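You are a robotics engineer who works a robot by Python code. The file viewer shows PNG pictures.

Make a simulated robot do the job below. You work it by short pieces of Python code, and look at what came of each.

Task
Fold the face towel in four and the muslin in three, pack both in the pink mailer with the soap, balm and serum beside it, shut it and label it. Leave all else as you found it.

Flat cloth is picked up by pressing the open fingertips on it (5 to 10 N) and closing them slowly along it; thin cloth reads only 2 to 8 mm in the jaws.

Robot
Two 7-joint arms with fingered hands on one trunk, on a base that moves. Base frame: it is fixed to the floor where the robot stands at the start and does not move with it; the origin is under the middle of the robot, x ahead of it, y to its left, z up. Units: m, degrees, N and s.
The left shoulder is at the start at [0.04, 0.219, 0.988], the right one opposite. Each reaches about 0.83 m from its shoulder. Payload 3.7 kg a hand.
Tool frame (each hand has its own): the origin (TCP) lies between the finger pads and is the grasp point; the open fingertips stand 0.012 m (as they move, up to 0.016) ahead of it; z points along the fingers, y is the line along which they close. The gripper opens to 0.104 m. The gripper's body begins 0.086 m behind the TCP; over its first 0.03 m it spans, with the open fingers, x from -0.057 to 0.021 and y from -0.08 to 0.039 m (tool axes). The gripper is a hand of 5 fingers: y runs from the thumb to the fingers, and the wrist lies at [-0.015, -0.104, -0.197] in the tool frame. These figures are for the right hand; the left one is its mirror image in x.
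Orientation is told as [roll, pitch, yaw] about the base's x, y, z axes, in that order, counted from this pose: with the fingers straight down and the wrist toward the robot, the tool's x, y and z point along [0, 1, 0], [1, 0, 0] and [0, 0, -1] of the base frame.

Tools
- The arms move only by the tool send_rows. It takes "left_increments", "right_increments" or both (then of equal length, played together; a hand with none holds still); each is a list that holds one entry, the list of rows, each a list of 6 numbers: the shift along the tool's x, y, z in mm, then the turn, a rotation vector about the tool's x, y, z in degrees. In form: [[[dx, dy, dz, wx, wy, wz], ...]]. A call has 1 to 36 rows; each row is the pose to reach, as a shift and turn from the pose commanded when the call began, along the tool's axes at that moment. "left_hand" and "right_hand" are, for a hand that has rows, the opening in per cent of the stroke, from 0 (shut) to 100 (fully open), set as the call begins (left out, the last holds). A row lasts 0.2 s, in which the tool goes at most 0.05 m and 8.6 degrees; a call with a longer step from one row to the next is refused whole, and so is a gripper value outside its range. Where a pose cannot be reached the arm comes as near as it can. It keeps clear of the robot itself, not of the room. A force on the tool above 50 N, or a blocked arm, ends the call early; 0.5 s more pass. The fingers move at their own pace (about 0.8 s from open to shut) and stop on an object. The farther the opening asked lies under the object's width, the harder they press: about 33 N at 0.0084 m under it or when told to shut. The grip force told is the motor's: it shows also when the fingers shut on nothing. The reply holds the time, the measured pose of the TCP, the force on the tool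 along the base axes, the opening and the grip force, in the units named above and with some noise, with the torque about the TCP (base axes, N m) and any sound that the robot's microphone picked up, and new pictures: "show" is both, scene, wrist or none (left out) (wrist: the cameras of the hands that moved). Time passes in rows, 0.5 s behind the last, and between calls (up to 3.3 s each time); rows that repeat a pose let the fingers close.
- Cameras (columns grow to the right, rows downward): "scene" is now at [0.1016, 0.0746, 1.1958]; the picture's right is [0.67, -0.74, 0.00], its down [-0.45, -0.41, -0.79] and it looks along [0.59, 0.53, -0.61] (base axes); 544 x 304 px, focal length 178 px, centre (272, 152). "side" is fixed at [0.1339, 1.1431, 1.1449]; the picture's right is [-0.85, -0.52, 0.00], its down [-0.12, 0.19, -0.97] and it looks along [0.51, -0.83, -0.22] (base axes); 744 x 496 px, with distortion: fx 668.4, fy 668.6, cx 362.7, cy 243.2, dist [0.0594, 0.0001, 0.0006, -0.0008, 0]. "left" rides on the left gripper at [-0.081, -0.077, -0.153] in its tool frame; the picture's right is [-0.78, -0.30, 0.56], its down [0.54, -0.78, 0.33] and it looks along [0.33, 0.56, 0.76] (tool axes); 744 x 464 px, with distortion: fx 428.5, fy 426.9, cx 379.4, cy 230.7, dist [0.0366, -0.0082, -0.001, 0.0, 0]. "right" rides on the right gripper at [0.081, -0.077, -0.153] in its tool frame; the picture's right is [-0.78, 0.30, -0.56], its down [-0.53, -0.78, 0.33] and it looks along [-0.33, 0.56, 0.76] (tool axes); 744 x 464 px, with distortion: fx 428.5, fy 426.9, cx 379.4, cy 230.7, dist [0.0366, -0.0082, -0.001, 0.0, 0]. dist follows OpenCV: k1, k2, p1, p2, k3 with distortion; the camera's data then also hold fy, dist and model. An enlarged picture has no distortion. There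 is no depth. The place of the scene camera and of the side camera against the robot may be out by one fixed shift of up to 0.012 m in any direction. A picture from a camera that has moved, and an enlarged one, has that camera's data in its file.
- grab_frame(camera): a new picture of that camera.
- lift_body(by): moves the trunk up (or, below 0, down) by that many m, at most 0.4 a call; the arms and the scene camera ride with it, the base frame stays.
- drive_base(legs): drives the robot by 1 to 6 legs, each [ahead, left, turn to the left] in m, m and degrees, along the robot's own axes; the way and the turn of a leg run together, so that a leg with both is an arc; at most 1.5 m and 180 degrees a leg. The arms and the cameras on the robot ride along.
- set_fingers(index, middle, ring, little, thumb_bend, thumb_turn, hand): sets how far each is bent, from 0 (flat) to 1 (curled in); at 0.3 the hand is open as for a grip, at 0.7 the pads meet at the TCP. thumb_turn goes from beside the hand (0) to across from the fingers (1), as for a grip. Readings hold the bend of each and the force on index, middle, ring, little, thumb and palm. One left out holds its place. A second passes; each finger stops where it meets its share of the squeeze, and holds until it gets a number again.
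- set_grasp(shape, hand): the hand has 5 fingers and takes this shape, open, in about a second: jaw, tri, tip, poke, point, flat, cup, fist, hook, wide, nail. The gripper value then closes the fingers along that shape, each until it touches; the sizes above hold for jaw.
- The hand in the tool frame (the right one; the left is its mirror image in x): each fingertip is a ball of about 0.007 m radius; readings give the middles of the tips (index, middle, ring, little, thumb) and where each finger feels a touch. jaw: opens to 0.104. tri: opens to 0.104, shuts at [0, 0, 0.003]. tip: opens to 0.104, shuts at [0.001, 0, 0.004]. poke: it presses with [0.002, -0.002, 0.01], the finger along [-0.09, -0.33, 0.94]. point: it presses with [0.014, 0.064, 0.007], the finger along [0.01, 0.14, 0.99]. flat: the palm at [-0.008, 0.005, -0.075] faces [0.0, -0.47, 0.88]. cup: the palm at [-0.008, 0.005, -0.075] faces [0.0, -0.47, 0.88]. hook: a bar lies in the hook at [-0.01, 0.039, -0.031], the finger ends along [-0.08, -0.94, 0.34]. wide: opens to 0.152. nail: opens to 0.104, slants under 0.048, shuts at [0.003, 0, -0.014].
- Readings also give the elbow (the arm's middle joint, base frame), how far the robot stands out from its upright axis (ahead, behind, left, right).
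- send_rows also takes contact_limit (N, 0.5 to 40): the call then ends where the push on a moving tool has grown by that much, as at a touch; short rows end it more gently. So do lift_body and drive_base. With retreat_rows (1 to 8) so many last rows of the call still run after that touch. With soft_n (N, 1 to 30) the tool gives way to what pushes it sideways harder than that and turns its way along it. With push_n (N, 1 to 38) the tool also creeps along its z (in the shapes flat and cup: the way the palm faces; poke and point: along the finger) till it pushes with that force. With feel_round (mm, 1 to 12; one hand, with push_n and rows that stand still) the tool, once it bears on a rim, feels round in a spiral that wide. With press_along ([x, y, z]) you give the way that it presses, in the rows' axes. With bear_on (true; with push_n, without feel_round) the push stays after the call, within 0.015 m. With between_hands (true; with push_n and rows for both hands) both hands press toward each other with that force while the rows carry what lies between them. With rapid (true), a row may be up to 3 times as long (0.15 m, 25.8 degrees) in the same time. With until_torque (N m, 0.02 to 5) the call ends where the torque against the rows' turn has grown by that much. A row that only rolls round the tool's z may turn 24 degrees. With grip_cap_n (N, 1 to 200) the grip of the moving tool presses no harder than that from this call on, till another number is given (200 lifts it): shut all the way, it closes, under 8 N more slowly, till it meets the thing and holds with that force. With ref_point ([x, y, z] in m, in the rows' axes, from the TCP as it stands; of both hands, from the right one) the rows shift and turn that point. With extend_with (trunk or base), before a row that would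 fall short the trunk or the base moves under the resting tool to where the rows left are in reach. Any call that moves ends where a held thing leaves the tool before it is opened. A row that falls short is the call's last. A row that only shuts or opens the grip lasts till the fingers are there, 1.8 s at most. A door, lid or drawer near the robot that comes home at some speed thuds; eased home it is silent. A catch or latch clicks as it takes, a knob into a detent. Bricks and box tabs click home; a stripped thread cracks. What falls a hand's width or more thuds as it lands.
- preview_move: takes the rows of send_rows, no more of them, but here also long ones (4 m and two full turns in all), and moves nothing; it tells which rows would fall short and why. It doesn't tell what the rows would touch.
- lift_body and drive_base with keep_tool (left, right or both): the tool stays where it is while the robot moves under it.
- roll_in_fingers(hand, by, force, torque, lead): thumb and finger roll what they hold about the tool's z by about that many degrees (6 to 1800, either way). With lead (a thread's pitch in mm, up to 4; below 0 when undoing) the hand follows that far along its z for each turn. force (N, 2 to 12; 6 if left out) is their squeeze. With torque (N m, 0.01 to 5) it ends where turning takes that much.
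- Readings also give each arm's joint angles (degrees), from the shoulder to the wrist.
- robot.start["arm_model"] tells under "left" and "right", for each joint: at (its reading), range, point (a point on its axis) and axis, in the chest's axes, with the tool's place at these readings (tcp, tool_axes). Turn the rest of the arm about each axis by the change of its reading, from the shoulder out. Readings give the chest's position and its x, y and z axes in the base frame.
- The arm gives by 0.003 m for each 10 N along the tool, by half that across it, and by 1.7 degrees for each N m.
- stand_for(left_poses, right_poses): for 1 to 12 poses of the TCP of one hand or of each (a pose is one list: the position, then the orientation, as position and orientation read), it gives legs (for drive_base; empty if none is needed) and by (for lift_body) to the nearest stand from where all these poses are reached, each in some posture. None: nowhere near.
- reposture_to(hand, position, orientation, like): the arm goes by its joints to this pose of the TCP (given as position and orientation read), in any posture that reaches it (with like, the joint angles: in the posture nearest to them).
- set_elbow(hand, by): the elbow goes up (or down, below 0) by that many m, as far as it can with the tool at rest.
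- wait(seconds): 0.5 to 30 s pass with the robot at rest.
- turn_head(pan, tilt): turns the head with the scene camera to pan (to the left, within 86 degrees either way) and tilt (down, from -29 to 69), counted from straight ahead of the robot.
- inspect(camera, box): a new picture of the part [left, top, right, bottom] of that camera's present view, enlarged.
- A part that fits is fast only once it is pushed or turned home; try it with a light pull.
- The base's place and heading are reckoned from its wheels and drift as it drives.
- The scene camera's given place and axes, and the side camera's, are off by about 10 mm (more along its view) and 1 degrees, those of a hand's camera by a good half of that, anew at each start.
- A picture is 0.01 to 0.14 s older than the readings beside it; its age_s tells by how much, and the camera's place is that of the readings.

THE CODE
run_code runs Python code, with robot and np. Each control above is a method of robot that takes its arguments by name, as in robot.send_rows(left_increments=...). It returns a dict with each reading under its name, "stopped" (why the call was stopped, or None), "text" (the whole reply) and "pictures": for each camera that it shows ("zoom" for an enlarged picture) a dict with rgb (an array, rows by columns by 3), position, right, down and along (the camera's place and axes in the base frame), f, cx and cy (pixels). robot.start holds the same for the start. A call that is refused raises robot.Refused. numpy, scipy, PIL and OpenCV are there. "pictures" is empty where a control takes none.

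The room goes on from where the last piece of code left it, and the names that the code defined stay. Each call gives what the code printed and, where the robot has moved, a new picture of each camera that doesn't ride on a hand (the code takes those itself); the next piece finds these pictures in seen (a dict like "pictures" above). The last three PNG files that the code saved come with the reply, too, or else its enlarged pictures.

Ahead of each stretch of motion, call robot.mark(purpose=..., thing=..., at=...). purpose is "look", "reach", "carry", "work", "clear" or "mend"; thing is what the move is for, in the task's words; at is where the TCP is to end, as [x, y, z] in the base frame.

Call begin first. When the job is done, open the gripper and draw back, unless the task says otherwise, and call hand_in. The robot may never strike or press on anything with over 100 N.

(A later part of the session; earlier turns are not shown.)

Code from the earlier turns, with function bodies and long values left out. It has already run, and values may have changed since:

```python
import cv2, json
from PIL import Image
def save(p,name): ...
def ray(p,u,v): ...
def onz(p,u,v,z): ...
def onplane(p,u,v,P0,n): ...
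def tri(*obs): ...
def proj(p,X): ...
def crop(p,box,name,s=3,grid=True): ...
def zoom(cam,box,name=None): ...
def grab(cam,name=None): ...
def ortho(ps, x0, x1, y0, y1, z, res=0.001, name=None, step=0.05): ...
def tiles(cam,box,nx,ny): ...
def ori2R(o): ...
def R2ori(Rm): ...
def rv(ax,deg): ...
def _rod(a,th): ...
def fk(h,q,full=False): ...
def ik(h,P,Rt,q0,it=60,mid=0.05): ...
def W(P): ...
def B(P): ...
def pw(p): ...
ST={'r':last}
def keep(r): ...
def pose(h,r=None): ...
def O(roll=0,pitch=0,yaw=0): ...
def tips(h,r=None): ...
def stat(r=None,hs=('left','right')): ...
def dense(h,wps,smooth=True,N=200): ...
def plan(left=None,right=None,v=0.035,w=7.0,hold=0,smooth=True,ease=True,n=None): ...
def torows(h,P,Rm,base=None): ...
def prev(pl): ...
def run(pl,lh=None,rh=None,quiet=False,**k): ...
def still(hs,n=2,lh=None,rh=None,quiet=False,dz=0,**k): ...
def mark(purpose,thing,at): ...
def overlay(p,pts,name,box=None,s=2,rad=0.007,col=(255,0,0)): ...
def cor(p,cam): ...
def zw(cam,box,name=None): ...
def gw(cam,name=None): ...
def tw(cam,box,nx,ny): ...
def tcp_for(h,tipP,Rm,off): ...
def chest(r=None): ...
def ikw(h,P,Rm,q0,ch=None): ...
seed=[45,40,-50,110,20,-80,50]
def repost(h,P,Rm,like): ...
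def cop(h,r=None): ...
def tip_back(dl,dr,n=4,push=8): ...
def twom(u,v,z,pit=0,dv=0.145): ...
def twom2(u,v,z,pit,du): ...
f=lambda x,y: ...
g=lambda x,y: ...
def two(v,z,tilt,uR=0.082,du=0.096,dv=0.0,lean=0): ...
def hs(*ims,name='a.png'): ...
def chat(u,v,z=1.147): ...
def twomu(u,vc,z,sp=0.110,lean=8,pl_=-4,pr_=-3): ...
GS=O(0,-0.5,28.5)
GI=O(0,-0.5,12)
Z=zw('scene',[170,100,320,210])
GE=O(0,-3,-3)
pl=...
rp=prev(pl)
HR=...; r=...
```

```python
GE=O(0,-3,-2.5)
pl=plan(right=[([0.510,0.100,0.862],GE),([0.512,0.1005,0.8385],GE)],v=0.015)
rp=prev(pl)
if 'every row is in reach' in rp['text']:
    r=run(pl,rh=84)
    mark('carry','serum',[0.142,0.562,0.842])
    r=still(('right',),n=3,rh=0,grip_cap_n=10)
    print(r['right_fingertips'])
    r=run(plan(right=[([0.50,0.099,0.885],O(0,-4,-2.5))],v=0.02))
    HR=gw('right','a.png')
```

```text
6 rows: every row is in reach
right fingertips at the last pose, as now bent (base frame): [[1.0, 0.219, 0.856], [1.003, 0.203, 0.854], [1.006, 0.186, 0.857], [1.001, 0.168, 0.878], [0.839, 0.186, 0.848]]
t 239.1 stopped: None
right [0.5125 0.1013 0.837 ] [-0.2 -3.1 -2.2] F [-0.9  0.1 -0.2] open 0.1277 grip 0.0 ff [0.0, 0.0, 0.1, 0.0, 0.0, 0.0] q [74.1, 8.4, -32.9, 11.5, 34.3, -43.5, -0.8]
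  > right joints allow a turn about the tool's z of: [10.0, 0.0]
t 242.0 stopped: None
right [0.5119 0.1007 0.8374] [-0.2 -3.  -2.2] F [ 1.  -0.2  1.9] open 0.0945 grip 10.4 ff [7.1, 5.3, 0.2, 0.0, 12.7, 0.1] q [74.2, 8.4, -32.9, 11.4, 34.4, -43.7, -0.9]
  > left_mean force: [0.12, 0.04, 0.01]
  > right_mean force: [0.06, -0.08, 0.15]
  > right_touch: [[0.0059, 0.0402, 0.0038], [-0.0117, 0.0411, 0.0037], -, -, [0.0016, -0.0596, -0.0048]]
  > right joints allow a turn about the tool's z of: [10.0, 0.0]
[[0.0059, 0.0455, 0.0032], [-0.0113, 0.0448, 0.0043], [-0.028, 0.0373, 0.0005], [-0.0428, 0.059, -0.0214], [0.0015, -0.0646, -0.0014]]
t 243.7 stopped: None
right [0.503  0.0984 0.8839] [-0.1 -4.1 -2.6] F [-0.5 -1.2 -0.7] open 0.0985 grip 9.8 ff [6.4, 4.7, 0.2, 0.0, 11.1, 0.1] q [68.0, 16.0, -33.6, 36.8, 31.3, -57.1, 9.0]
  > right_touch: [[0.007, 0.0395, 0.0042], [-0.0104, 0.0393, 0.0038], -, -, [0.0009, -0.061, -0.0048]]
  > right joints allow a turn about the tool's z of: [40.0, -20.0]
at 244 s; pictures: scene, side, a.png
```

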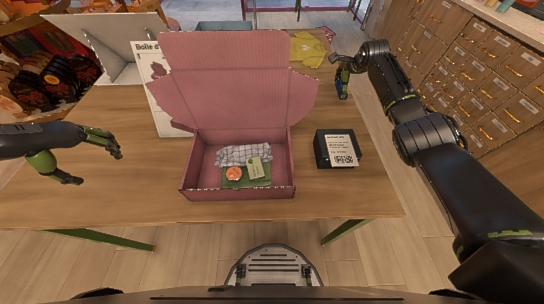

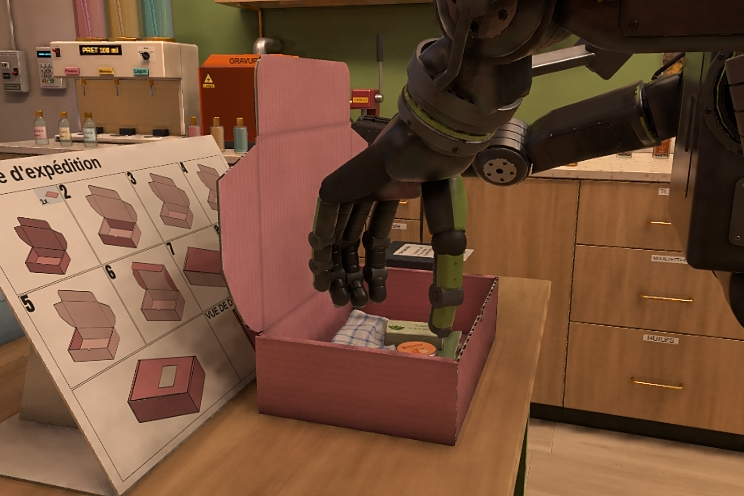

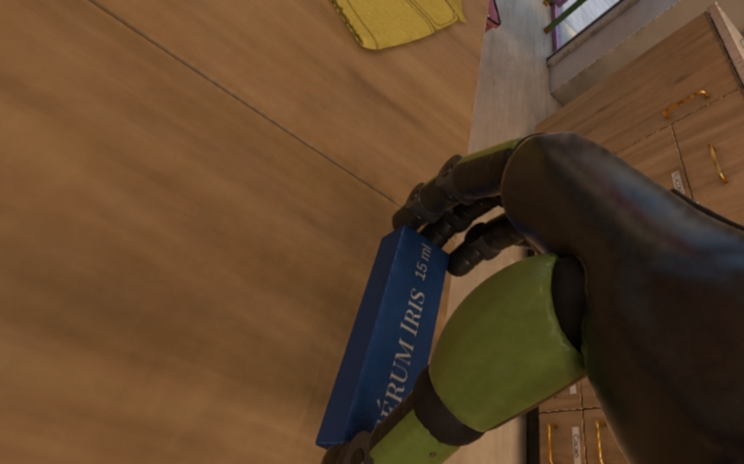

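```python
GF=O(0,-3,2)
pl=plan(right=[([0.44,0.093,0.955],O(0,-4,0)),([0.27,0.095,0.985],O(0,-4,6)),([0.15,0.21,0.985],O(0,-3,14)),([0.15,0.45,0.975],O(0,-3,10)),([0.158,0.56,0.94],O(0,-3,4))],
        left=[([0.067,0.75,1.005],O(0,0,-35)),([0.066,0.765,1.01],O(0,0,-35)),([0.065,0.79,1.015],O(0,0,-35)),([0.065,0.815,1.02],O(0,0,-35)),([0.065,0.82,1.02],O(0,0,-35))],v=0.038)
rp=prev(pl)
if 'every row is in reach' in rp['text']:
    r=run(pl)
    HR=gw('right');Z=zw('scene',[150,90,320,210]);hs(HR,Z)
    ortho([HR],0.03,0.28,0.45,0.66,0.905,0.0004,'c.png',0.02)
```

```text
28 rows: every row is in reach
left fingertips at the last pose, as now bent (base frame): [[0.366, 0.788, 1.017], [0.373, 0.804, 1.017], [0.38, 0.82, 1.021], [0.386, 0.833, 1.033], [0.297, 0.824, 1.018]]
right fingertips at the last pose, as now bent (base frame): [[0.517, 0.594, 0.941], [0.522, 0.577, 0.941], [0.521, 0.559, 0.944], [0.544, 0.55, 0.966], [0.413, 0.558, 0.942]]
t 250.5 stopped: None
left [0.0659 0.8177 1.0212] [ -0.1  -0.1 -35.2] F [-0.2 -0.3  0.5] open 0.0622 grip 0.0 ff [0.0, 0.0, 0.1, 0.0, 0.1, 0.1] q [75.1, 114.9, -66.6, 116.9, 119.9, -64.4, -34.3]
right [0.1589 0.5614 0.9423] [ 0.3 -3.   4. ] F [ 0.3 -0.4 -0.1] open 0.0969 grip 10.2 ff [6.8, 4.1, 0.1, 0.0, 10.7, 0.0] q [88.1, -13.7, -91.2, 92.3, 48.7, -96.4, 99.5]
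  > right_touch: [[0.0057, 0.0386, 0.004], [-0.0105, 0.0388, 0.0042], -, -, [0.001, -0.0611, -0.0051]]
  > left joints allow a turn about the tool's z of: [80.0, -110.0]
  > right joints allow a turn about the tool's z of: [20.0, -150.0]
at 251 s; pictures: scene, side, a.png, c.png
```

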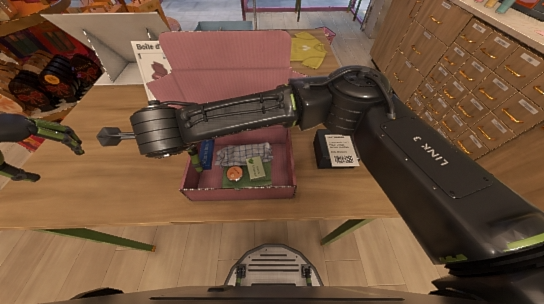

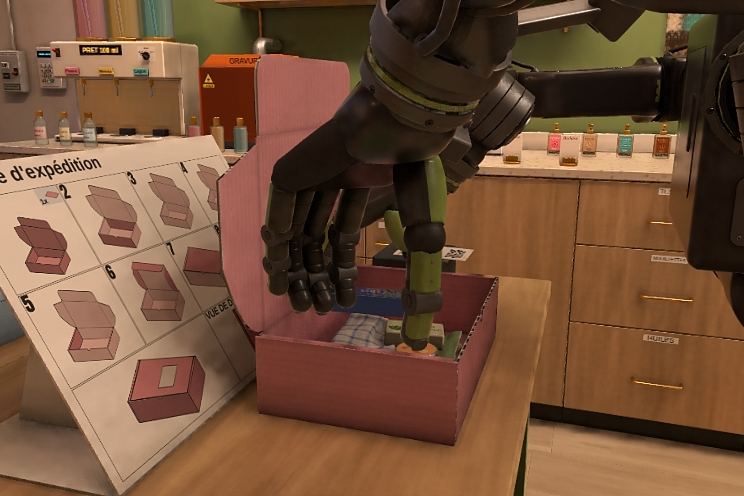

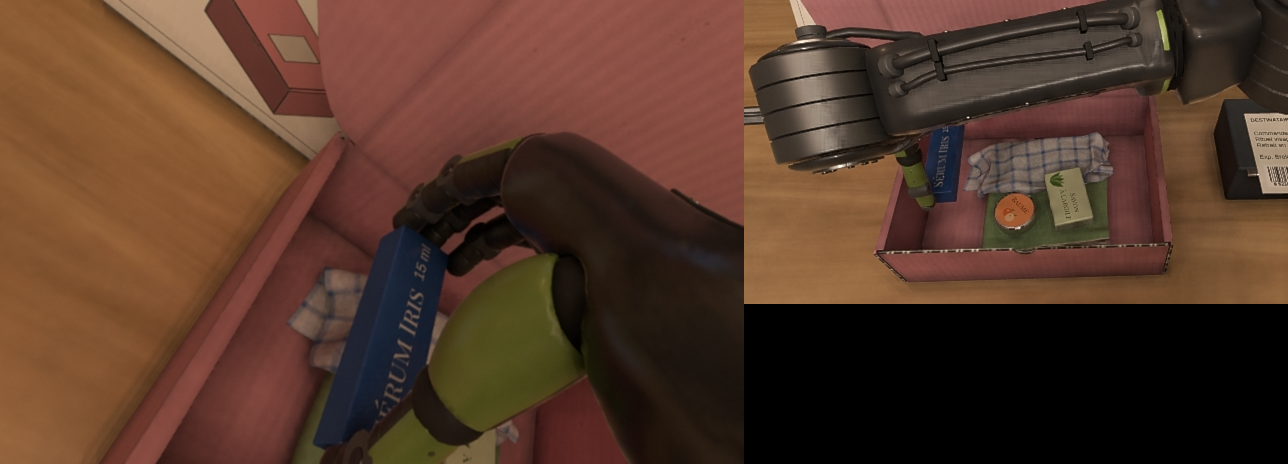

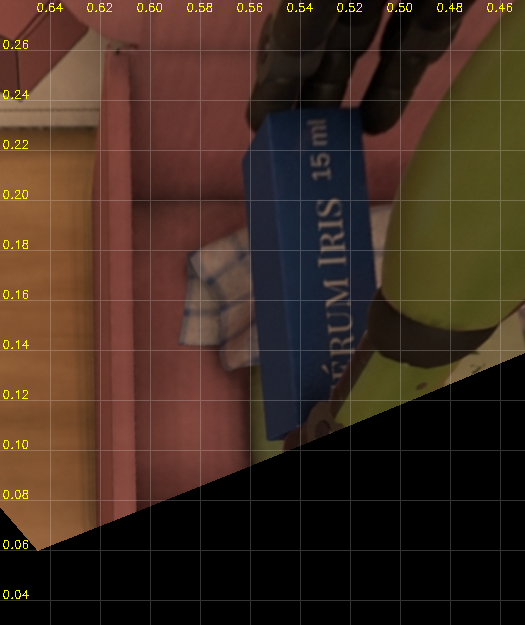

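```python
GF=O(0,-3,2)
pl=plan(right=[([0.158,0.567,0.90],GF),([0.158,0.568,0.844],GF)],v=0.018)
rp=prev(pl)
if 'every row is in reach' in rp['text']:
    r=run(pl)
    HR=gw('right');Z=zw('scene',[150,110,320,210]);hs(HR,Z)
```

```text
9 rows: every row is in reach
right fingertips at the last pose, as now bent (base frame): [[0.515, 0.598, 0.842], [0.52, 0.583, 0.843], [0.518, 0.564, 0.846], [0.541, 0.554, 0.868], [0.41, 0.567, 0.843]]
t 252.6 stopped: None
right [0.1563 0.5673 0.8439] [ 0.  -3.1  1.9] F [ 0.2  0.8 -0.4] open 0.0969 grip 10.3 ff [6.8, 4.0, 0.0, 0.0, 10.8, 0.0] q [68.1, -15.3, -92.8, 86.1, 28.8, -96.9, 96.0]
  > right_touch: [[0.0058, 0.039, 0.0043], [-0.0105, 0.0395, 0.0041], -, -, [0.0004, -0.0612, -0.0048]]
  > right joints allow a turn about the tool's z of: [10.0, -150.0]
at 253 s; pictures: scene, side, a.png
```

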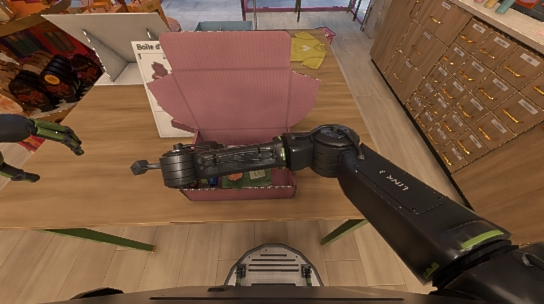

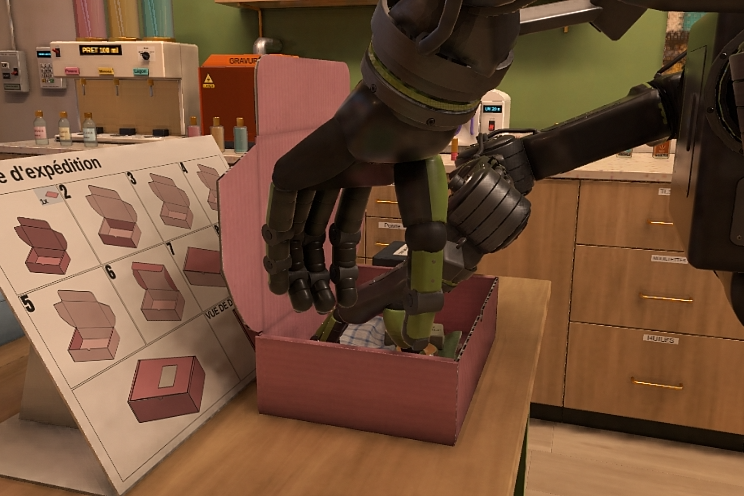

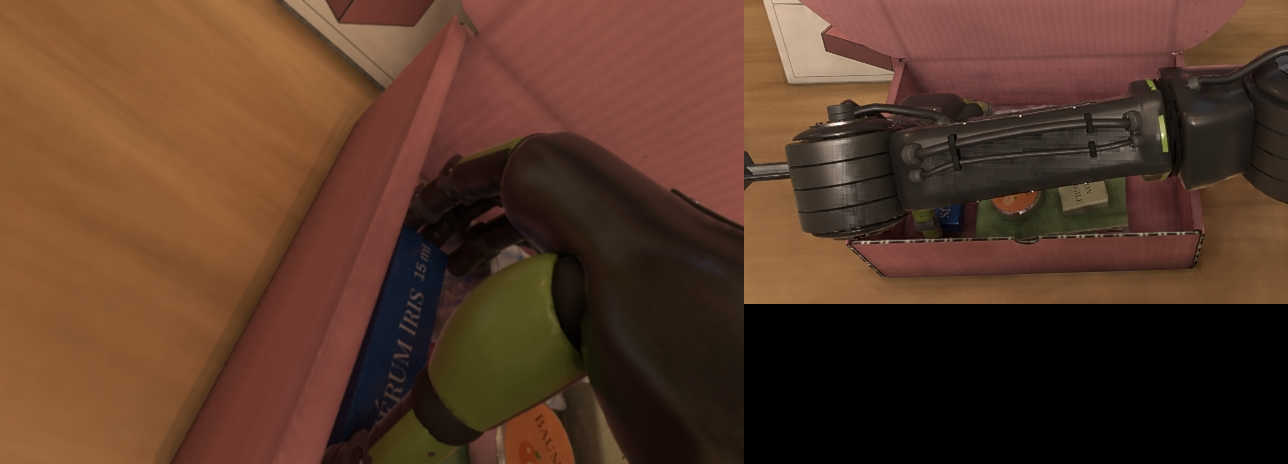

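```python
mark('clear','serum',[0.13,0.25,1.0])
r=run(plan(right=[([0.158,0.568,0.842],GF)],n=1,hold=2),quiet=True)
r=still(('right',),n=2,rh=78)
pl=plan(right=[([0.158,0.566,0.925],GF),([0.14,0.45,0.985],O(0,-3,15)),([0.13,0.22,1.0],O(0,-3,35))],v=0.035)
r=run(pl)
Z=zw('scene',[170,115,310,205],'b.png')
ortho([Z],0.04,0.29,0.29,0.64,0.85,0.0004,'c.png',0.02)
```

```text
t 254.4 stopped: None
right [0.1586 0.5679 0.8427] [ 0.  -3.1  1.9] F [ 0.2 -0.2  0.4] open 0.1195 grip 0.1 ff [0.1, 0.1, 0.0, 0.0, 0.0, 0.1] q [67.9, -15.2, -92.9, 85.7, 28.6, -96.4, 95.8]
  > left_mean force: [0.17, -0.24, -0.14]
  > right_mean force: [0.04, -0.05, -0.24]
  > right joints allow a turn about the tool's z of: [10.0, -150.0]
t 259.4 stopped: None
right [0.1305 0.2209 1.0014] [ 0.1 -3.1 35.1] F [ 0.2 -0.5  0. ] open 0.1202 grip 0.0 ff [0.0, 0.0, 0.0, 0.1, 0.0, 0.1] q [85.6, 66.0, -74.2, 139.6, 72.4, -67.7, 41.3]
  > right joints allow a turn about the tool's z of: [150.0, -220.0]
at 259 s; pictures: scene, side, b.png, c.png
```

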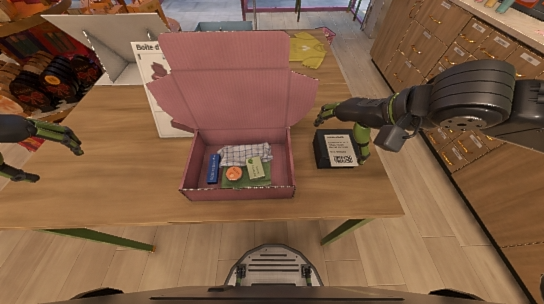

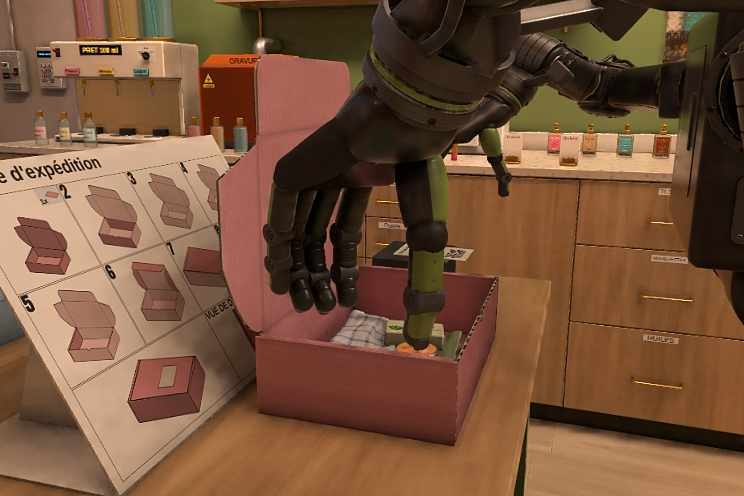

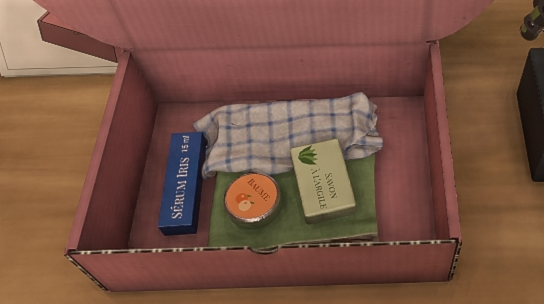

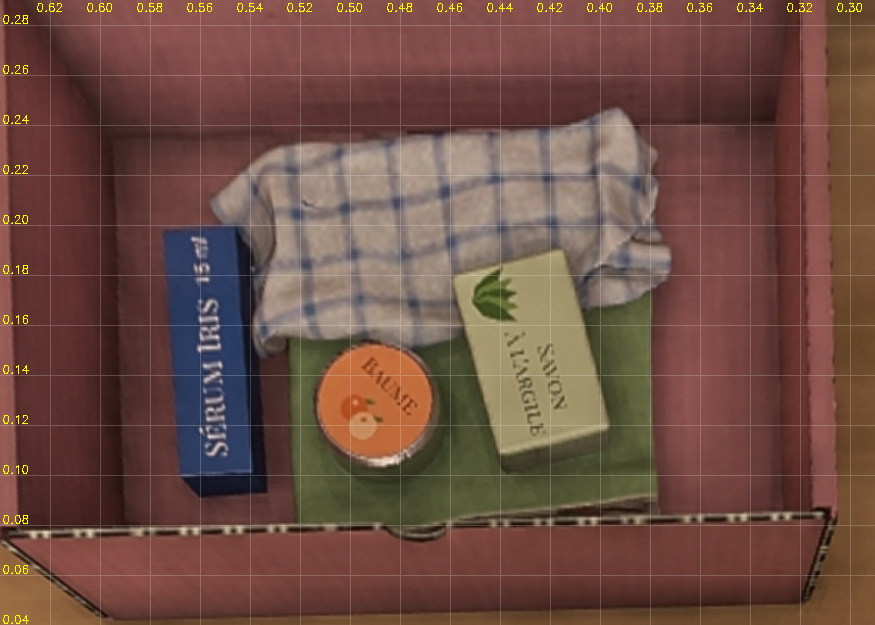

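```python
TIP={'right':np.array([0.014,0.063,0.0]),'left':np.array([-0.014,0.063,0.0])}
def ptp(h,tip,Rm): return (np.array(tip,float)-Rm@TIP[h],Rm)
CL=np.array([0.258,0.605]);CR=np.array([0.264,0.326])
def flap_tip(h,phi,w,z,off=0.009):
    s=1 if h=='left' else -1; c=CL if h=='left' else CR; a=np.radians(phi)
    d=np.array([-np.sin(a),s*np.cos(a)]); n=np.array([np.cos(a),s*np.sin(a)])
    p=c+w*d+off*n; return [p[0],p[1],z]
for bu,bv in((-0.30,0.465),(-0.33,0.465)):
  print(bu,bv)
  for h,s in(('left',-1),('right',1)):
    q=ST['r'][h+'_joint angles']
    for phi,yaw in((-15,70),(45,70),(90,65),(125,55)):
        q,e,a,pts=ikw(h,*ptp(h,flap_tip(h,phi,0.052,1.0),O(0,-40,s*yaw)),q,chat(bu,bv));print(h,phi,np.round(q),round(e,3),round(a,1),np.round(pts[3],2),np.round(pts[5],2))
  for n,tip,Rm in(('brace',[0.25,0.50,1.07],O(0,-60,-35)),('brace2',[0.13,0.50,1.02],O(0,-60,-45))):
        q,e,a,pts=ikw('left',*ptp('left',tip,Rm),seed,chat(bu,bv));print(n,np.round(q),round(e,3),round(a,1),np.round(pts[3],2))
  for n,tip,Rm in(('tuck hi',[0.28,0.44,1.16],O(0,-20,45)),('tuck lo',[0.07,0.44,0.94],O(0,-40,45)),('tuck lo2',[0.07,0.44,0.94],O(0,-40,80))):
        q,e,a,pts=ikw('right',*ptp('right',tip,Rm),seed,chat(bu,bv));print(n,np.round(q),round(e,3),round(a,1),np.round(pts[3],2))
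```

```text
-0.3 0.465
left -15 [ 55.  49. -45.  64. 137. -67. -80.] 0.0 0.0 [-0.07  0.91  1.03] [0.22 0.9  1.04]
left 45 [ 38.  51. -26.  81. 127. -65. -71.] 0.0 0.0 [-0.12  0.92  1.  ] [0.17 0.9  1.04]
left 90 [ 26.  50. -17.  97. 117. -56. -60.] 0.0 0.0 [-0.15  0.92  0.97] [0.12 0.86 1.04]
left 125 [ 21.  51. -19. 110. 101. -40. -42.] 0.0 0.0 [-0.17  0.93  0.97] [0.09 0.81 1.04]
right -15 [ 53.  46. -39.  62. 131. -69. -78.] 0.0 0.0 [-0.07  0.03  1.02] [0.23 0.03 1.04]
right 45 [ 38.  48. -23.  80. 123. -67. -69.] 0.0 0.0 [-0.11  0.01  0.99] [0.17 0.03 1.04]
right 90 [ 27.  48. -16.  96. 114. -58. -58.] 0.0 0.0 [-0.14  0.01  0.96] [0.13 0.07 1.04]
right 125 [ 22.  49. -18. 109.  98. -42. -41.] 0.0 0.0 [-0.16  0.01  0.96] [0.09 0.12 1.04]
brace [ 30.  42. -41. 119.  -5. -21.  55.] 0.0 0.0 [-0.13  0.88  0.94]
brace2 [  5.  50. -33. 131. -19.  -6.  62.] 0.0 0.0 [-0.22  0.92  0.94]
tuck hi [ 78.  35. -45.  99.  73. -73.  11.] 0.0 0.0 [0.01 0.08 1.1 ]
tuck lo [  9.  60. -49. 142.  -8. -27.  54.] 0.0 0.0 [-0.22 -0.02  0.98]
tuck lo2 [ 25.  56. -43. 115. 122. -38. -68.] 0.0 0.0 [-0.17 -0.01  0.98]
-0.33 0.465
left -15 [ 59.  42. -44.  52. 133. -72. -82.] 0.0 0.0 [-0.07  0.88  1.04] [0.22 0.9  1.04]
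left 45 [ 43.  46. -27.  72. 124. -69. -72.] 0.0 0.0 [-0.12  0.9   1.  ] [0.17 0.9  1.04]
left 90 [ 32.  46. -19.  89. 114. -60. -61.] 0.0 0.0 [-0.15  0.91  0.97] [0.12 0.86 1.04]
left 125 [ 27.  47. -20. 103. 100. -44. -44.] 0.0 0.0 [-0.17  0.91  0.96] [0.09 0.81 1.04]
right -15 [ 59.  39. -39.  50. 128. -73. -80.] 0.0 0.0 [-0.07  0.05  1.03] [0.23 0.03 1.04]
right 45 [ 44.  44. -25.  71. 121. -71. -71.] 0.0 0.0 [-0.11  0.03  0.99] [0.17 0.03 1.04]
right 90 [ 33.  44. -18.  88. 112. -61. -60.] 0.0 0.0 [-0.15  0.03  0.96] [0.13 0.07 1.04]
right 125 [ 27.  45. -19. 102.  97. -46. -43.] 0.0 0.0 [-0.17  0.03  0.95] [0.09 0.12 1.04]
brace [ 34.  40. -42. 113.  -2. -18.  52.] 0.0 0.0 [-0.14  0.87  0.95]
brace2 [ 12.  48. -35. 126. -12.  -5.  58.] 0.0 0.0 [-0.23  0.91  0.94]
tuck hi [ 79.  32. -46.  91.  73. -72.   6.] 0.0 0.0 [-0.02  0.09  1.11]
tuck lo [ 15.  58. -49. 137.  -1. -25.  49.] 0.0 0.0 [-0.23 -0.02  0.98]
tuck lo2 [ 29.  52. -43. 109. 122. -42. -68.] 0.0 0.0 [-0.18  0.    0.97]
at 259 s; pictures: none, as the robot has not moved
```

```python
mark('reach','pink mailer lid flaps',[0.04,0.31,1.0])
r=keep(robot.drive_base(legs=[[-0.088,0.093,1.2]]))
r=keep(robot.set_grasp(shape='point',hand='left'))
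r=keep(robot.set_grasp(shape='point',hand='right'))
stat(r);print(r['robot x, y, heading'],chest()[0]);print(r['left_fingertips'],r['right_fingertips'],r['right_bend'])
P5=gw('scene')
T5=tw('scene',[190,0,370,190],3,4)
def orthoV(ps,u0,v0,v1,z0,z1,res,name,n=(1,0.0,0),step=0.02):
    vs=np.arange(v1,v0,-res);zs=np.arange(z1,z0,-res);Zz,V=np.meshgrid(zs,vs,indexing='ij')
    U=u0-0.024*(V-0.465)
    P=np.stack([U.ravel(),V.ravel(),Zz.ravel()],1);out=np.zeros(V.shape+(3,),np.uint8)
    for p in ps:
        uv=proj(p,P).astype(np.float32);mu,mv=uv[:,0].reshape(V.shape),uv[:,1].reshape(V.shape);h,w=p['rgb'].shape[:2]
        im=cv2.remap(np.ascontiguousarray(p['rgb']),mu,mv,cv2.INTER_CUBIC);m=(mu>=1)&(mu<w-2)&(mv>=1)&(mv<h-2);out[m]=im[m]
    ov=out.copy()
    for z in np.arange(np.ceil(z0/step)*step,z1,step): r_=int(round((z1-z)/res));cv2.line(ov,(0,r_),(out.shape[1],r_),(255,255,255),1)
    for v in np.arange(np.ceil(v0/step)*step,v1,step): c=int(round((v1-v)/res));cv2.line(ov,(c,0),(c,out.shape[0]),(255,255,255),1)
    out=cv2.addWeighted(out,.85,ov,.15,0)
    for z in np.arange(np.ceil(z0/step)*step,z1,step): cv2.putText(out,'%.2f'%z,(2,int(round((z1-z)/res))-2),0,.38,(255,255,0),1)
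    for v in np.arange(np.ceil(v0/step)*step,v1,step): cv2.putText(out,'%.2f'%v,(int(round((v1-v)/res))-14,11),0,.38,(255,255,0),1)
    Image.fromarray(out).save(name)
orthoV([P5]+T5,0.259,0.22,0.71,0.86,1.21,0.0005,'b.png')
ortho([P5]+T5,0.03,0.30,0.28,0.65,0.905,0.0004,'c.png',0.02)
```

```text
t 264.4 stopped: None
left [-0.0323  0.9192  1.0207] [ -0.1  -0.1 -33.8] F [ 0.5 -0.1 -0.3] open 0.0 grip 0.0 ff [0.0, 0.0, 0.0, 0.1, 0.0, 0.1] q [75.2, 115.0, -67.0, 116.6, 120.1, -64.2, -34.9]
right [0.0473 0.3239 0.9989] [ 0.  -3.  36.5] F [-0.1 -0.7 -0.3] open 0.0 grip 0.2 ff [0.0, 0.0, 0.0, 0.0, 0.1, 0.0] q [85.6, 66.0, -74.2, 139.6, 72.4, -67.7, 41.3]
[0.0245, 0.3853, 12.7] [-0.3248  0.4703  1.1489]
[[-0.0145, 0.0623, -0.0003], [0.0093, -0.0061, -0.0574], [0.0256, -0.0094, -0.0622], [0.0373, -0.0098, -0.0671], [-0.0167, 0.0322, -0.0269]] [[0.0139, 0.0647, -0.0008], [-0.0103, -0.0072, -0.0553], [-0.025, -0.0112, -0.0558], [-0.0386, -0.0121, -0.0609], [0.019, 0.0342, -0.0286]] [0.27, 0.99, 0.96, 0.96, 0.98, 0.57]
at 264 s; pictures: scene, side, b.png, c.png
```

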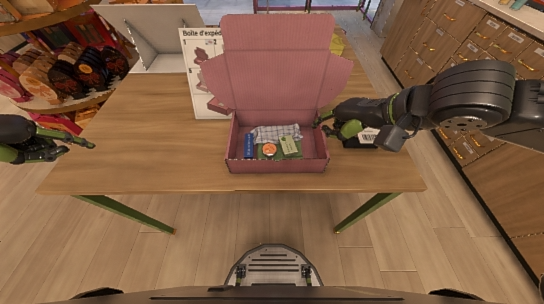

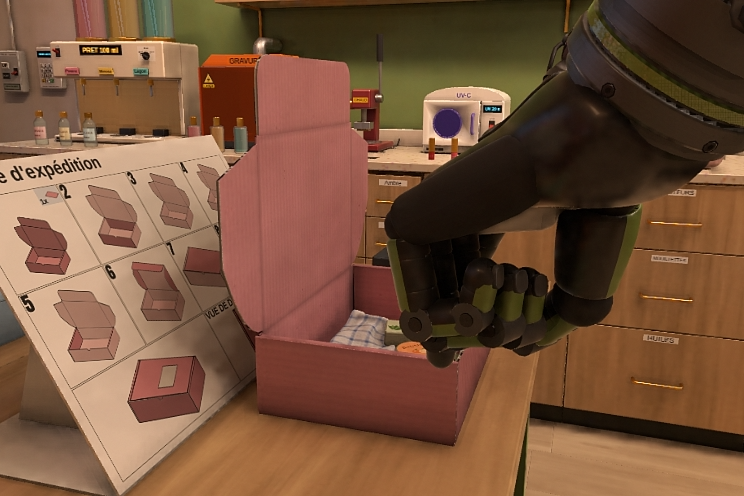

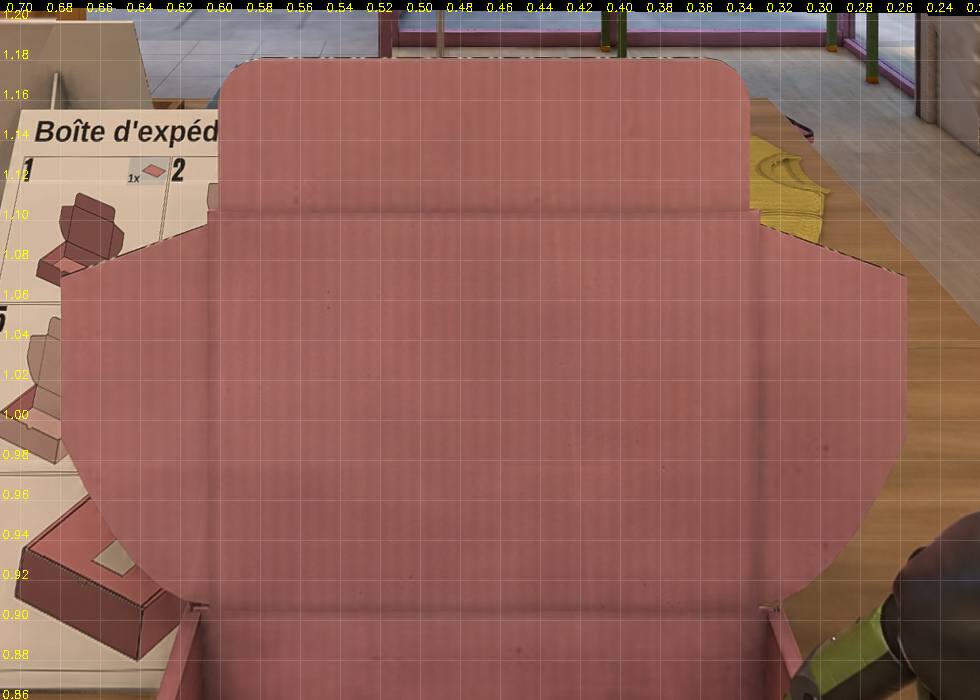

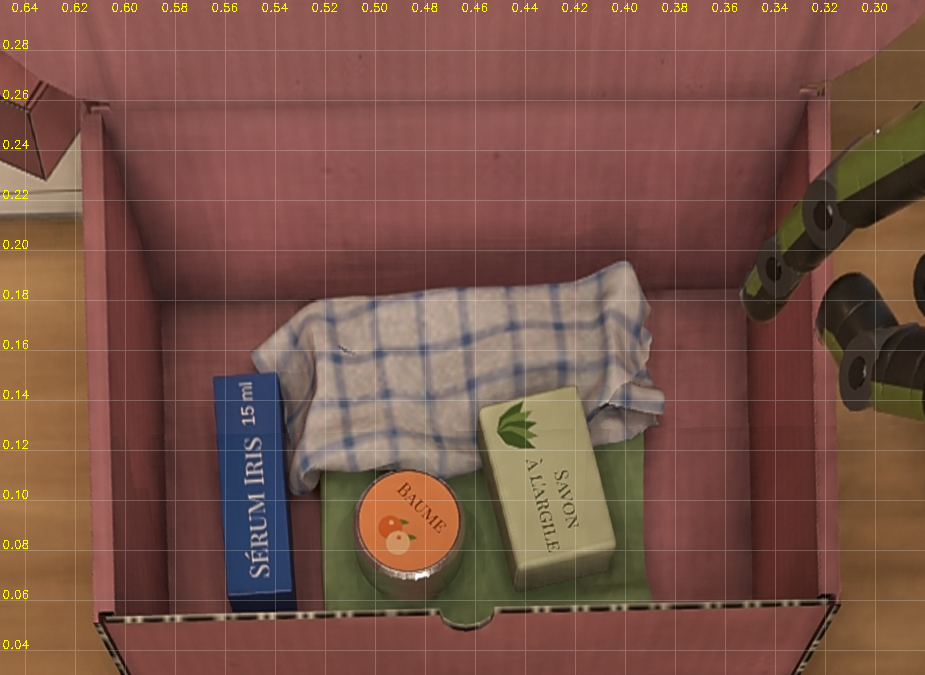

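```python
CL=np.array([0.257,0.603]);CR=np.array([0.262,0.332])
def PL(yaw,pit=-40): return O(0,pit,-yaw+1.2)
def PR(yaw,pit=-40): return O(0,pit,yaw+1.2)
mark('reach','pink mailer lid flaps',ptp('right',[0.288,0.28,1.005],PR(72))[0])
wl=[ptp('left',[0.14,0.80,1.02],PL(55,-25)),ptp('left',[0.26,0.735,1.008],PL(70)),ptp('left',[0.292,0.70,1.005],PL(72)),ptp('left',[0.284,0.655,1.005],PL(72))]
wr=[ptp('right',[0.15,0.23,1.02],PR(55,-25)),ptp('right',[0.265,0.20,1.008],PR(70)),ptp('right',[0.297,0.235,1.005],PR(72)),ptp('right',[0.289,0.28,1.005],PR(72))]
pl=plan(left=wl,right=wr,v=0.03)
rp=prev(pl)
if 'every row is in reach' in rp['text']:
    r=run(pl)
    print(tips('left')[[0,4]],tips('right')[[0,4]])
    HL=gw('left');HR=gw('right');hs(HL,HR)
    Z=zw('scene',[150,0,410,150],'b.png')
```

```text
20 rows: every row is in reach
left fingertips at the last pose, as now bent (base frame): [[0.581, 0.696, 1.004], [0.555, 0.785, 1.004], [0.565, 0.798, 1.005], [0.573, 0.807, 1.009], [0.557, 0.73, 1.005]]
right fingertips at the last pose, as now bent (base frame): [[0.663, 0.331, 1.008], [0.68, 0.239, 1.004], [0.694, 0.234, 1.002], [0.707, 0.229, 1.005], [0.655, 0.29, 1.009]]
t 269.5 stopped: None
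left [0.2822 0.7068 0.9646] [  0.2 -40.  -70.9] F [ 0.8 -0.1  0.2] open 0.0 grip 0.0 ff [0.1, 0.0, 0.0, 0.0, 0.1, 0.1] q [64.0, 43.2, -54.5, 51.6, 140.9, -70.0, -84.3]
right [0.2885 0.2316 0.9664] [  0.1 -40.   73. ] F [-0.  -0.2  0.4] open 0.0 grip 0.1 ff [0.0, 0.0, 0.1, 0.1, 0.1, 0.1] q [64.8, 42.6, -53.2, 47.5, 140.0, -74.4, -85.3]
  > left joints allow a turn about the tool's z of: [20.0, -50.0]
  > right joints allow a turn about the tool's z of: [60.0, -20.0]
[[0.2841 0.6571 1.0048]
 [0.2688 0.6943 1.0059]] [[0.2889 0.2812 1.0069]
 [0.273  0.2431 1.0075]]
at 270 s; pictures: scene, side, a.png, b.png
```

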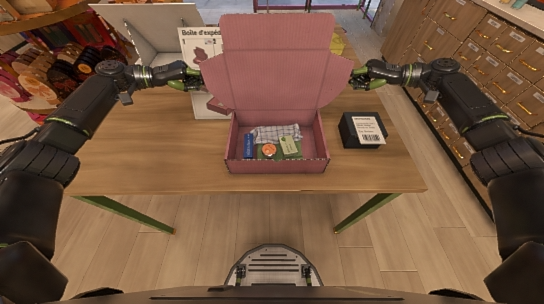

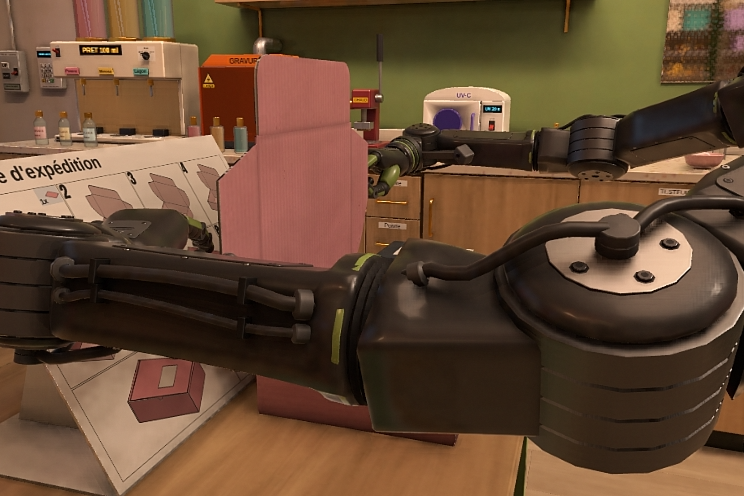

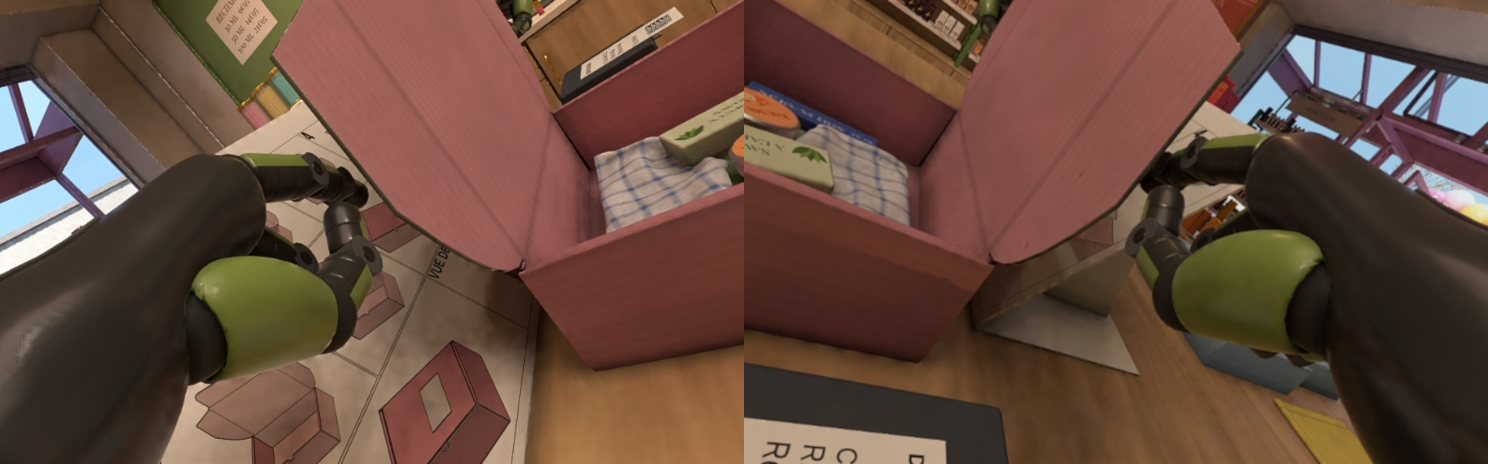

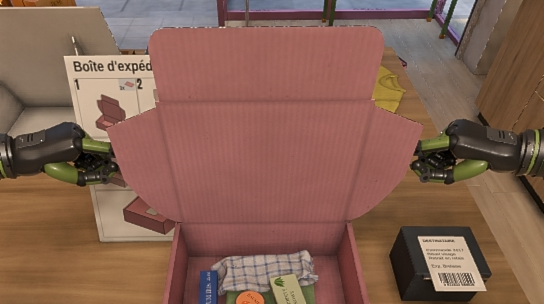

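```python
def flaps(phis,w=0.055,z=1.005,yaws=None,pit=-40,off=0.009):
    wl=[];wr=[]
    for i,ph in enumerate(phis):
        y=yaws[i] if yaws else 72
        wl.append(ptp('left',flap_tip('left',ph,w,z,off),PL(y,pit)));wr.append(ptp('right',flap_tip('right',ph,w,z,off),PR(y,pit)))
    return wl,wr
wl,wr=flaps([0,15,30,45])
mark('work','pink mailer side flaps',wr[-1][0])
r=run(plan(left=wl,right=wr,v=0.008,hold=2))
HL=gw('left');HR=gw('right');hs(HL,HR)
Z=zw('scene',[170,0,390,190],'b.png')
```

```text
t 272.6 stopped: None
left [0.2197 0.6992 0.9664] [ -0.3 -40.  -70.5] F [-0.2  3.6 -0.1] open 0.0 grip 0.1 ff [0.5, 0.0, 0.0, 0.0, 3.8, 0.0] q [55.4, 55.7, -53.5, 75.2, 144.4, -59.6, -80.5]
right [0.2272 0.2372 0.9633] [  0.4 -40.1  72.9] F [ 0.8 -3.5 -1. ] open 0.0963 grip 0.1 ff [1.2, 0.1, 0.0, 0.0, 3.5, 0.0] q [55.1, 54.9, -51.5, 70.9, 144.0, -64.4, -81.8]
  > left_mean force: [-0.42, 3.2, 0.05]
  > left_touch: [[-0.0212, 0.0515, -0.0382], -, -, -, [-0.0211, 0.0361, -0.0206]]
  > right_mean force: [0.87, -3.04, -0.84]
  > right_touch: [[0.0198, 0.0531, -0.0403], -, -, -, [0.0208, 0.0359, -0.0212]]
  > left joints allow a turn about the tool's z of: [110.0, -40.0]
  > right joints allow a turn about the tool's z of: [50.0, -100.0]
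at 273 s; pictures: scene, side, a.png, b.png
```

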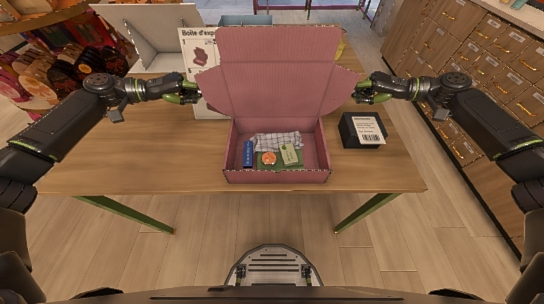

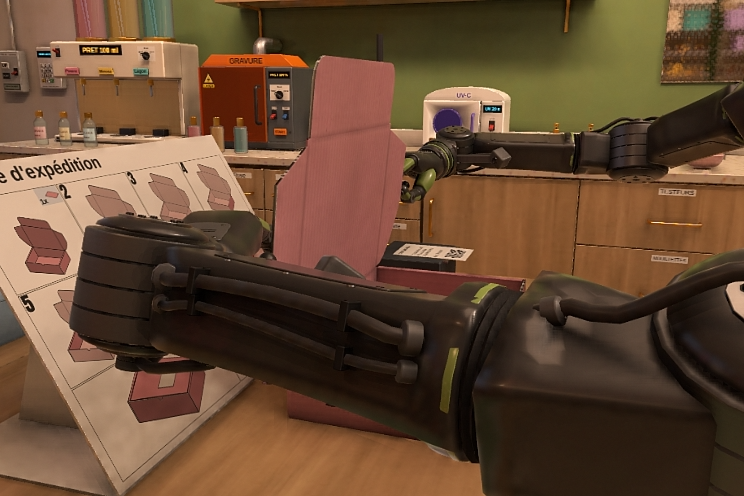

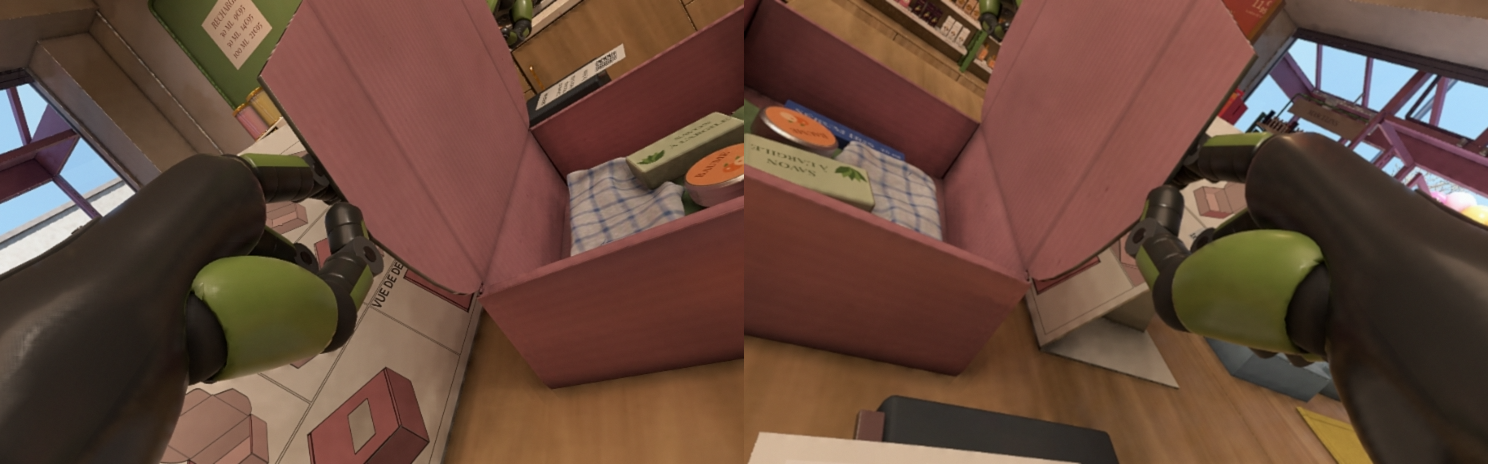

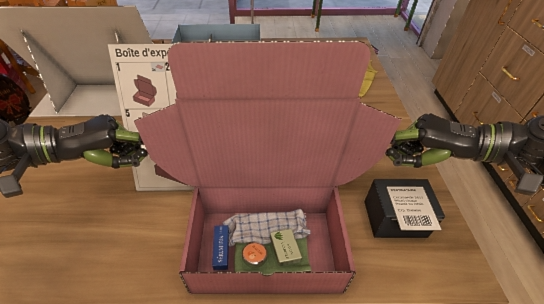

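```python
P5=gw('scene');T5=tw('scene',[190,10,370,190],3,4);SDn=gw('side')
ortho([P5]+T5,-0.03,0.28,0.28,0.65,0.905,0.0004,'c.png',0.02)
zl=zw('scene',[190,20,280,130]);zr=zw('scene',[280,20,370,130]);hs(zl,zr,name='b.png')
crop(SDn,[250,40,450,300],'a.png',3)
```

```text
at 273 s; pictures: c.png, b.png, a.png
```

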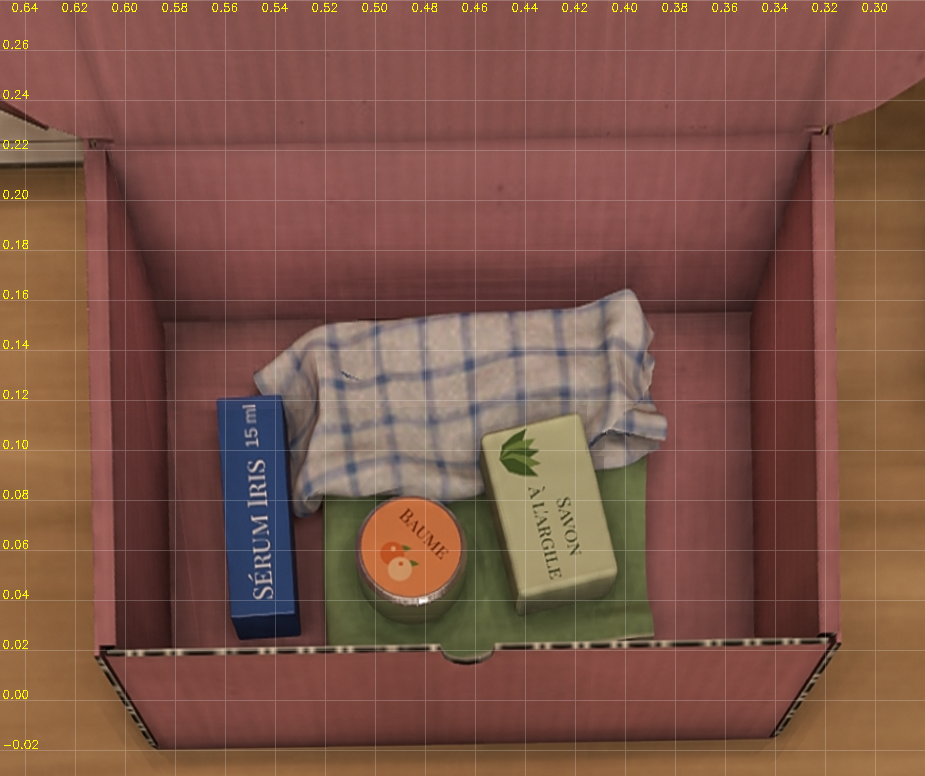

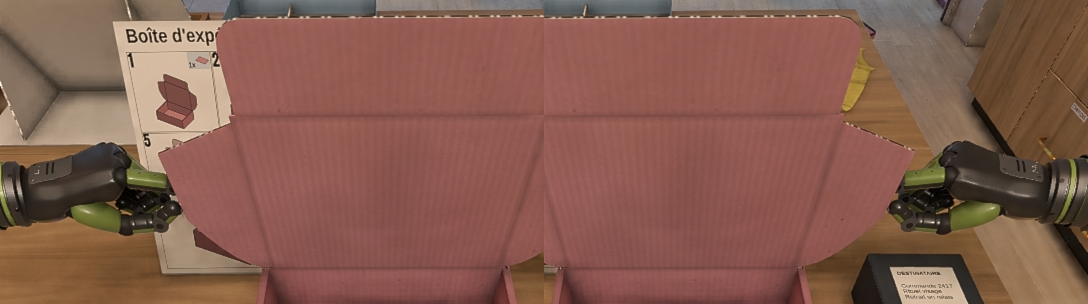

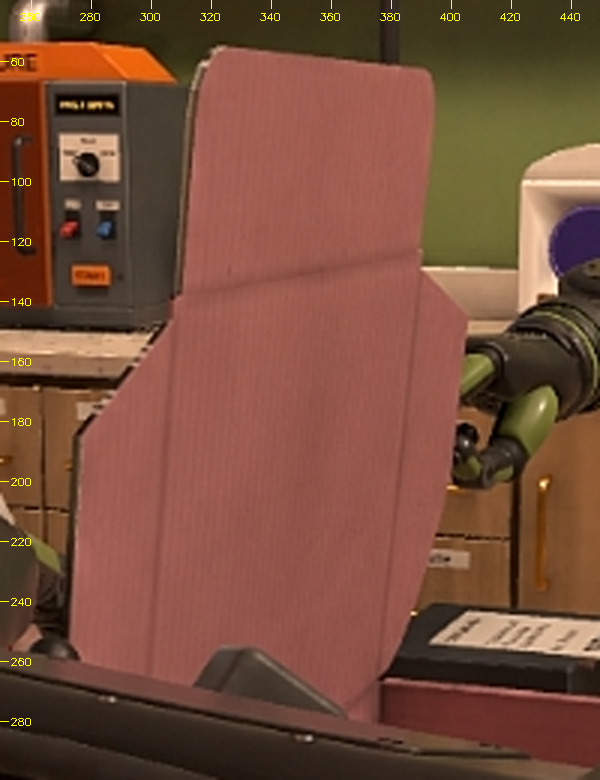

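```python
EV={'left':np.array([-0.021,0.036,-0.021]),'right':np.array([0.021,0.036,-0.021])}
def epos(h): P,Rm=pose(h); return P+Rm@EV[h]
E0={h:epos(h) for h in EV};print(E0)
def ep(h,E,Rm): return (np.array(E)-Rm@EV[h],Rm)
mark('work','pink mailer side flaps',pose('right')[0]+[0,0.008,0])
wl=[ep('left',E0['left']+[-0.005,-0.008,0],PL(60))];wr=[ep('right',E0['right']+[-0.005,0.008,0],PR(60))]
r=run(plan(left=wl,right=wr,n=6,hold=2),contact_limit=18)
HL=gw('left');HR=gw('right');hs(HL,HR)
Z=zw('scene',[170,0,390,190],'b.png')
```

```text
{'left': array([0.2047, 0.679 , 1.0057]), 'right': array([0.2114, 0.2567, 1.0027])}
t 274.7 stopped: None
left [0.2113 0.6939 0.9653] [ -0.1 -40.3 -58.7] F [-1.   7.3 -0.7] open 0.0 grip 0.0 ff [3.9, 0.0, 0.1, 0.0, 5.6, 0.1] q [49.0, 63.3, -52.5, 90.7, 143.0, -39.7, -74.6]
right [0.2177 0.2402 0.9637] [  0.1 -40.2  61.3] F [ 0.2 -7.7  0.8] open 0.0001 grip 0.1 ff [4.9, 0.0, 0.0, 0.0, 6.6, 0.0] q [47.6, 63.1, -49.7, 87.5, 143.6, -44.4, -76.3]
  > left_mean force: [-2.12, 7.26, -0.18]
  > left_touch: [[-0.02, 0.053, -0.0391], -, -, -, [-0.0206, 0.0371, -0.0201]]
  > right_mean force: [1.3, -7.55, 0.6]
  > right_touch: [[0.0186, 0.0518, -0.0382], -, -, -, [0.0205, 0.0373, -0.0203]]
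  > left joints allow a turn about the tool's z of: [140.0, -30.0]
  > right joints allow a turn about the tool's z of: [30.0, -130.0]
at 275 s; pictures: scene, side, a.png, b.png
```

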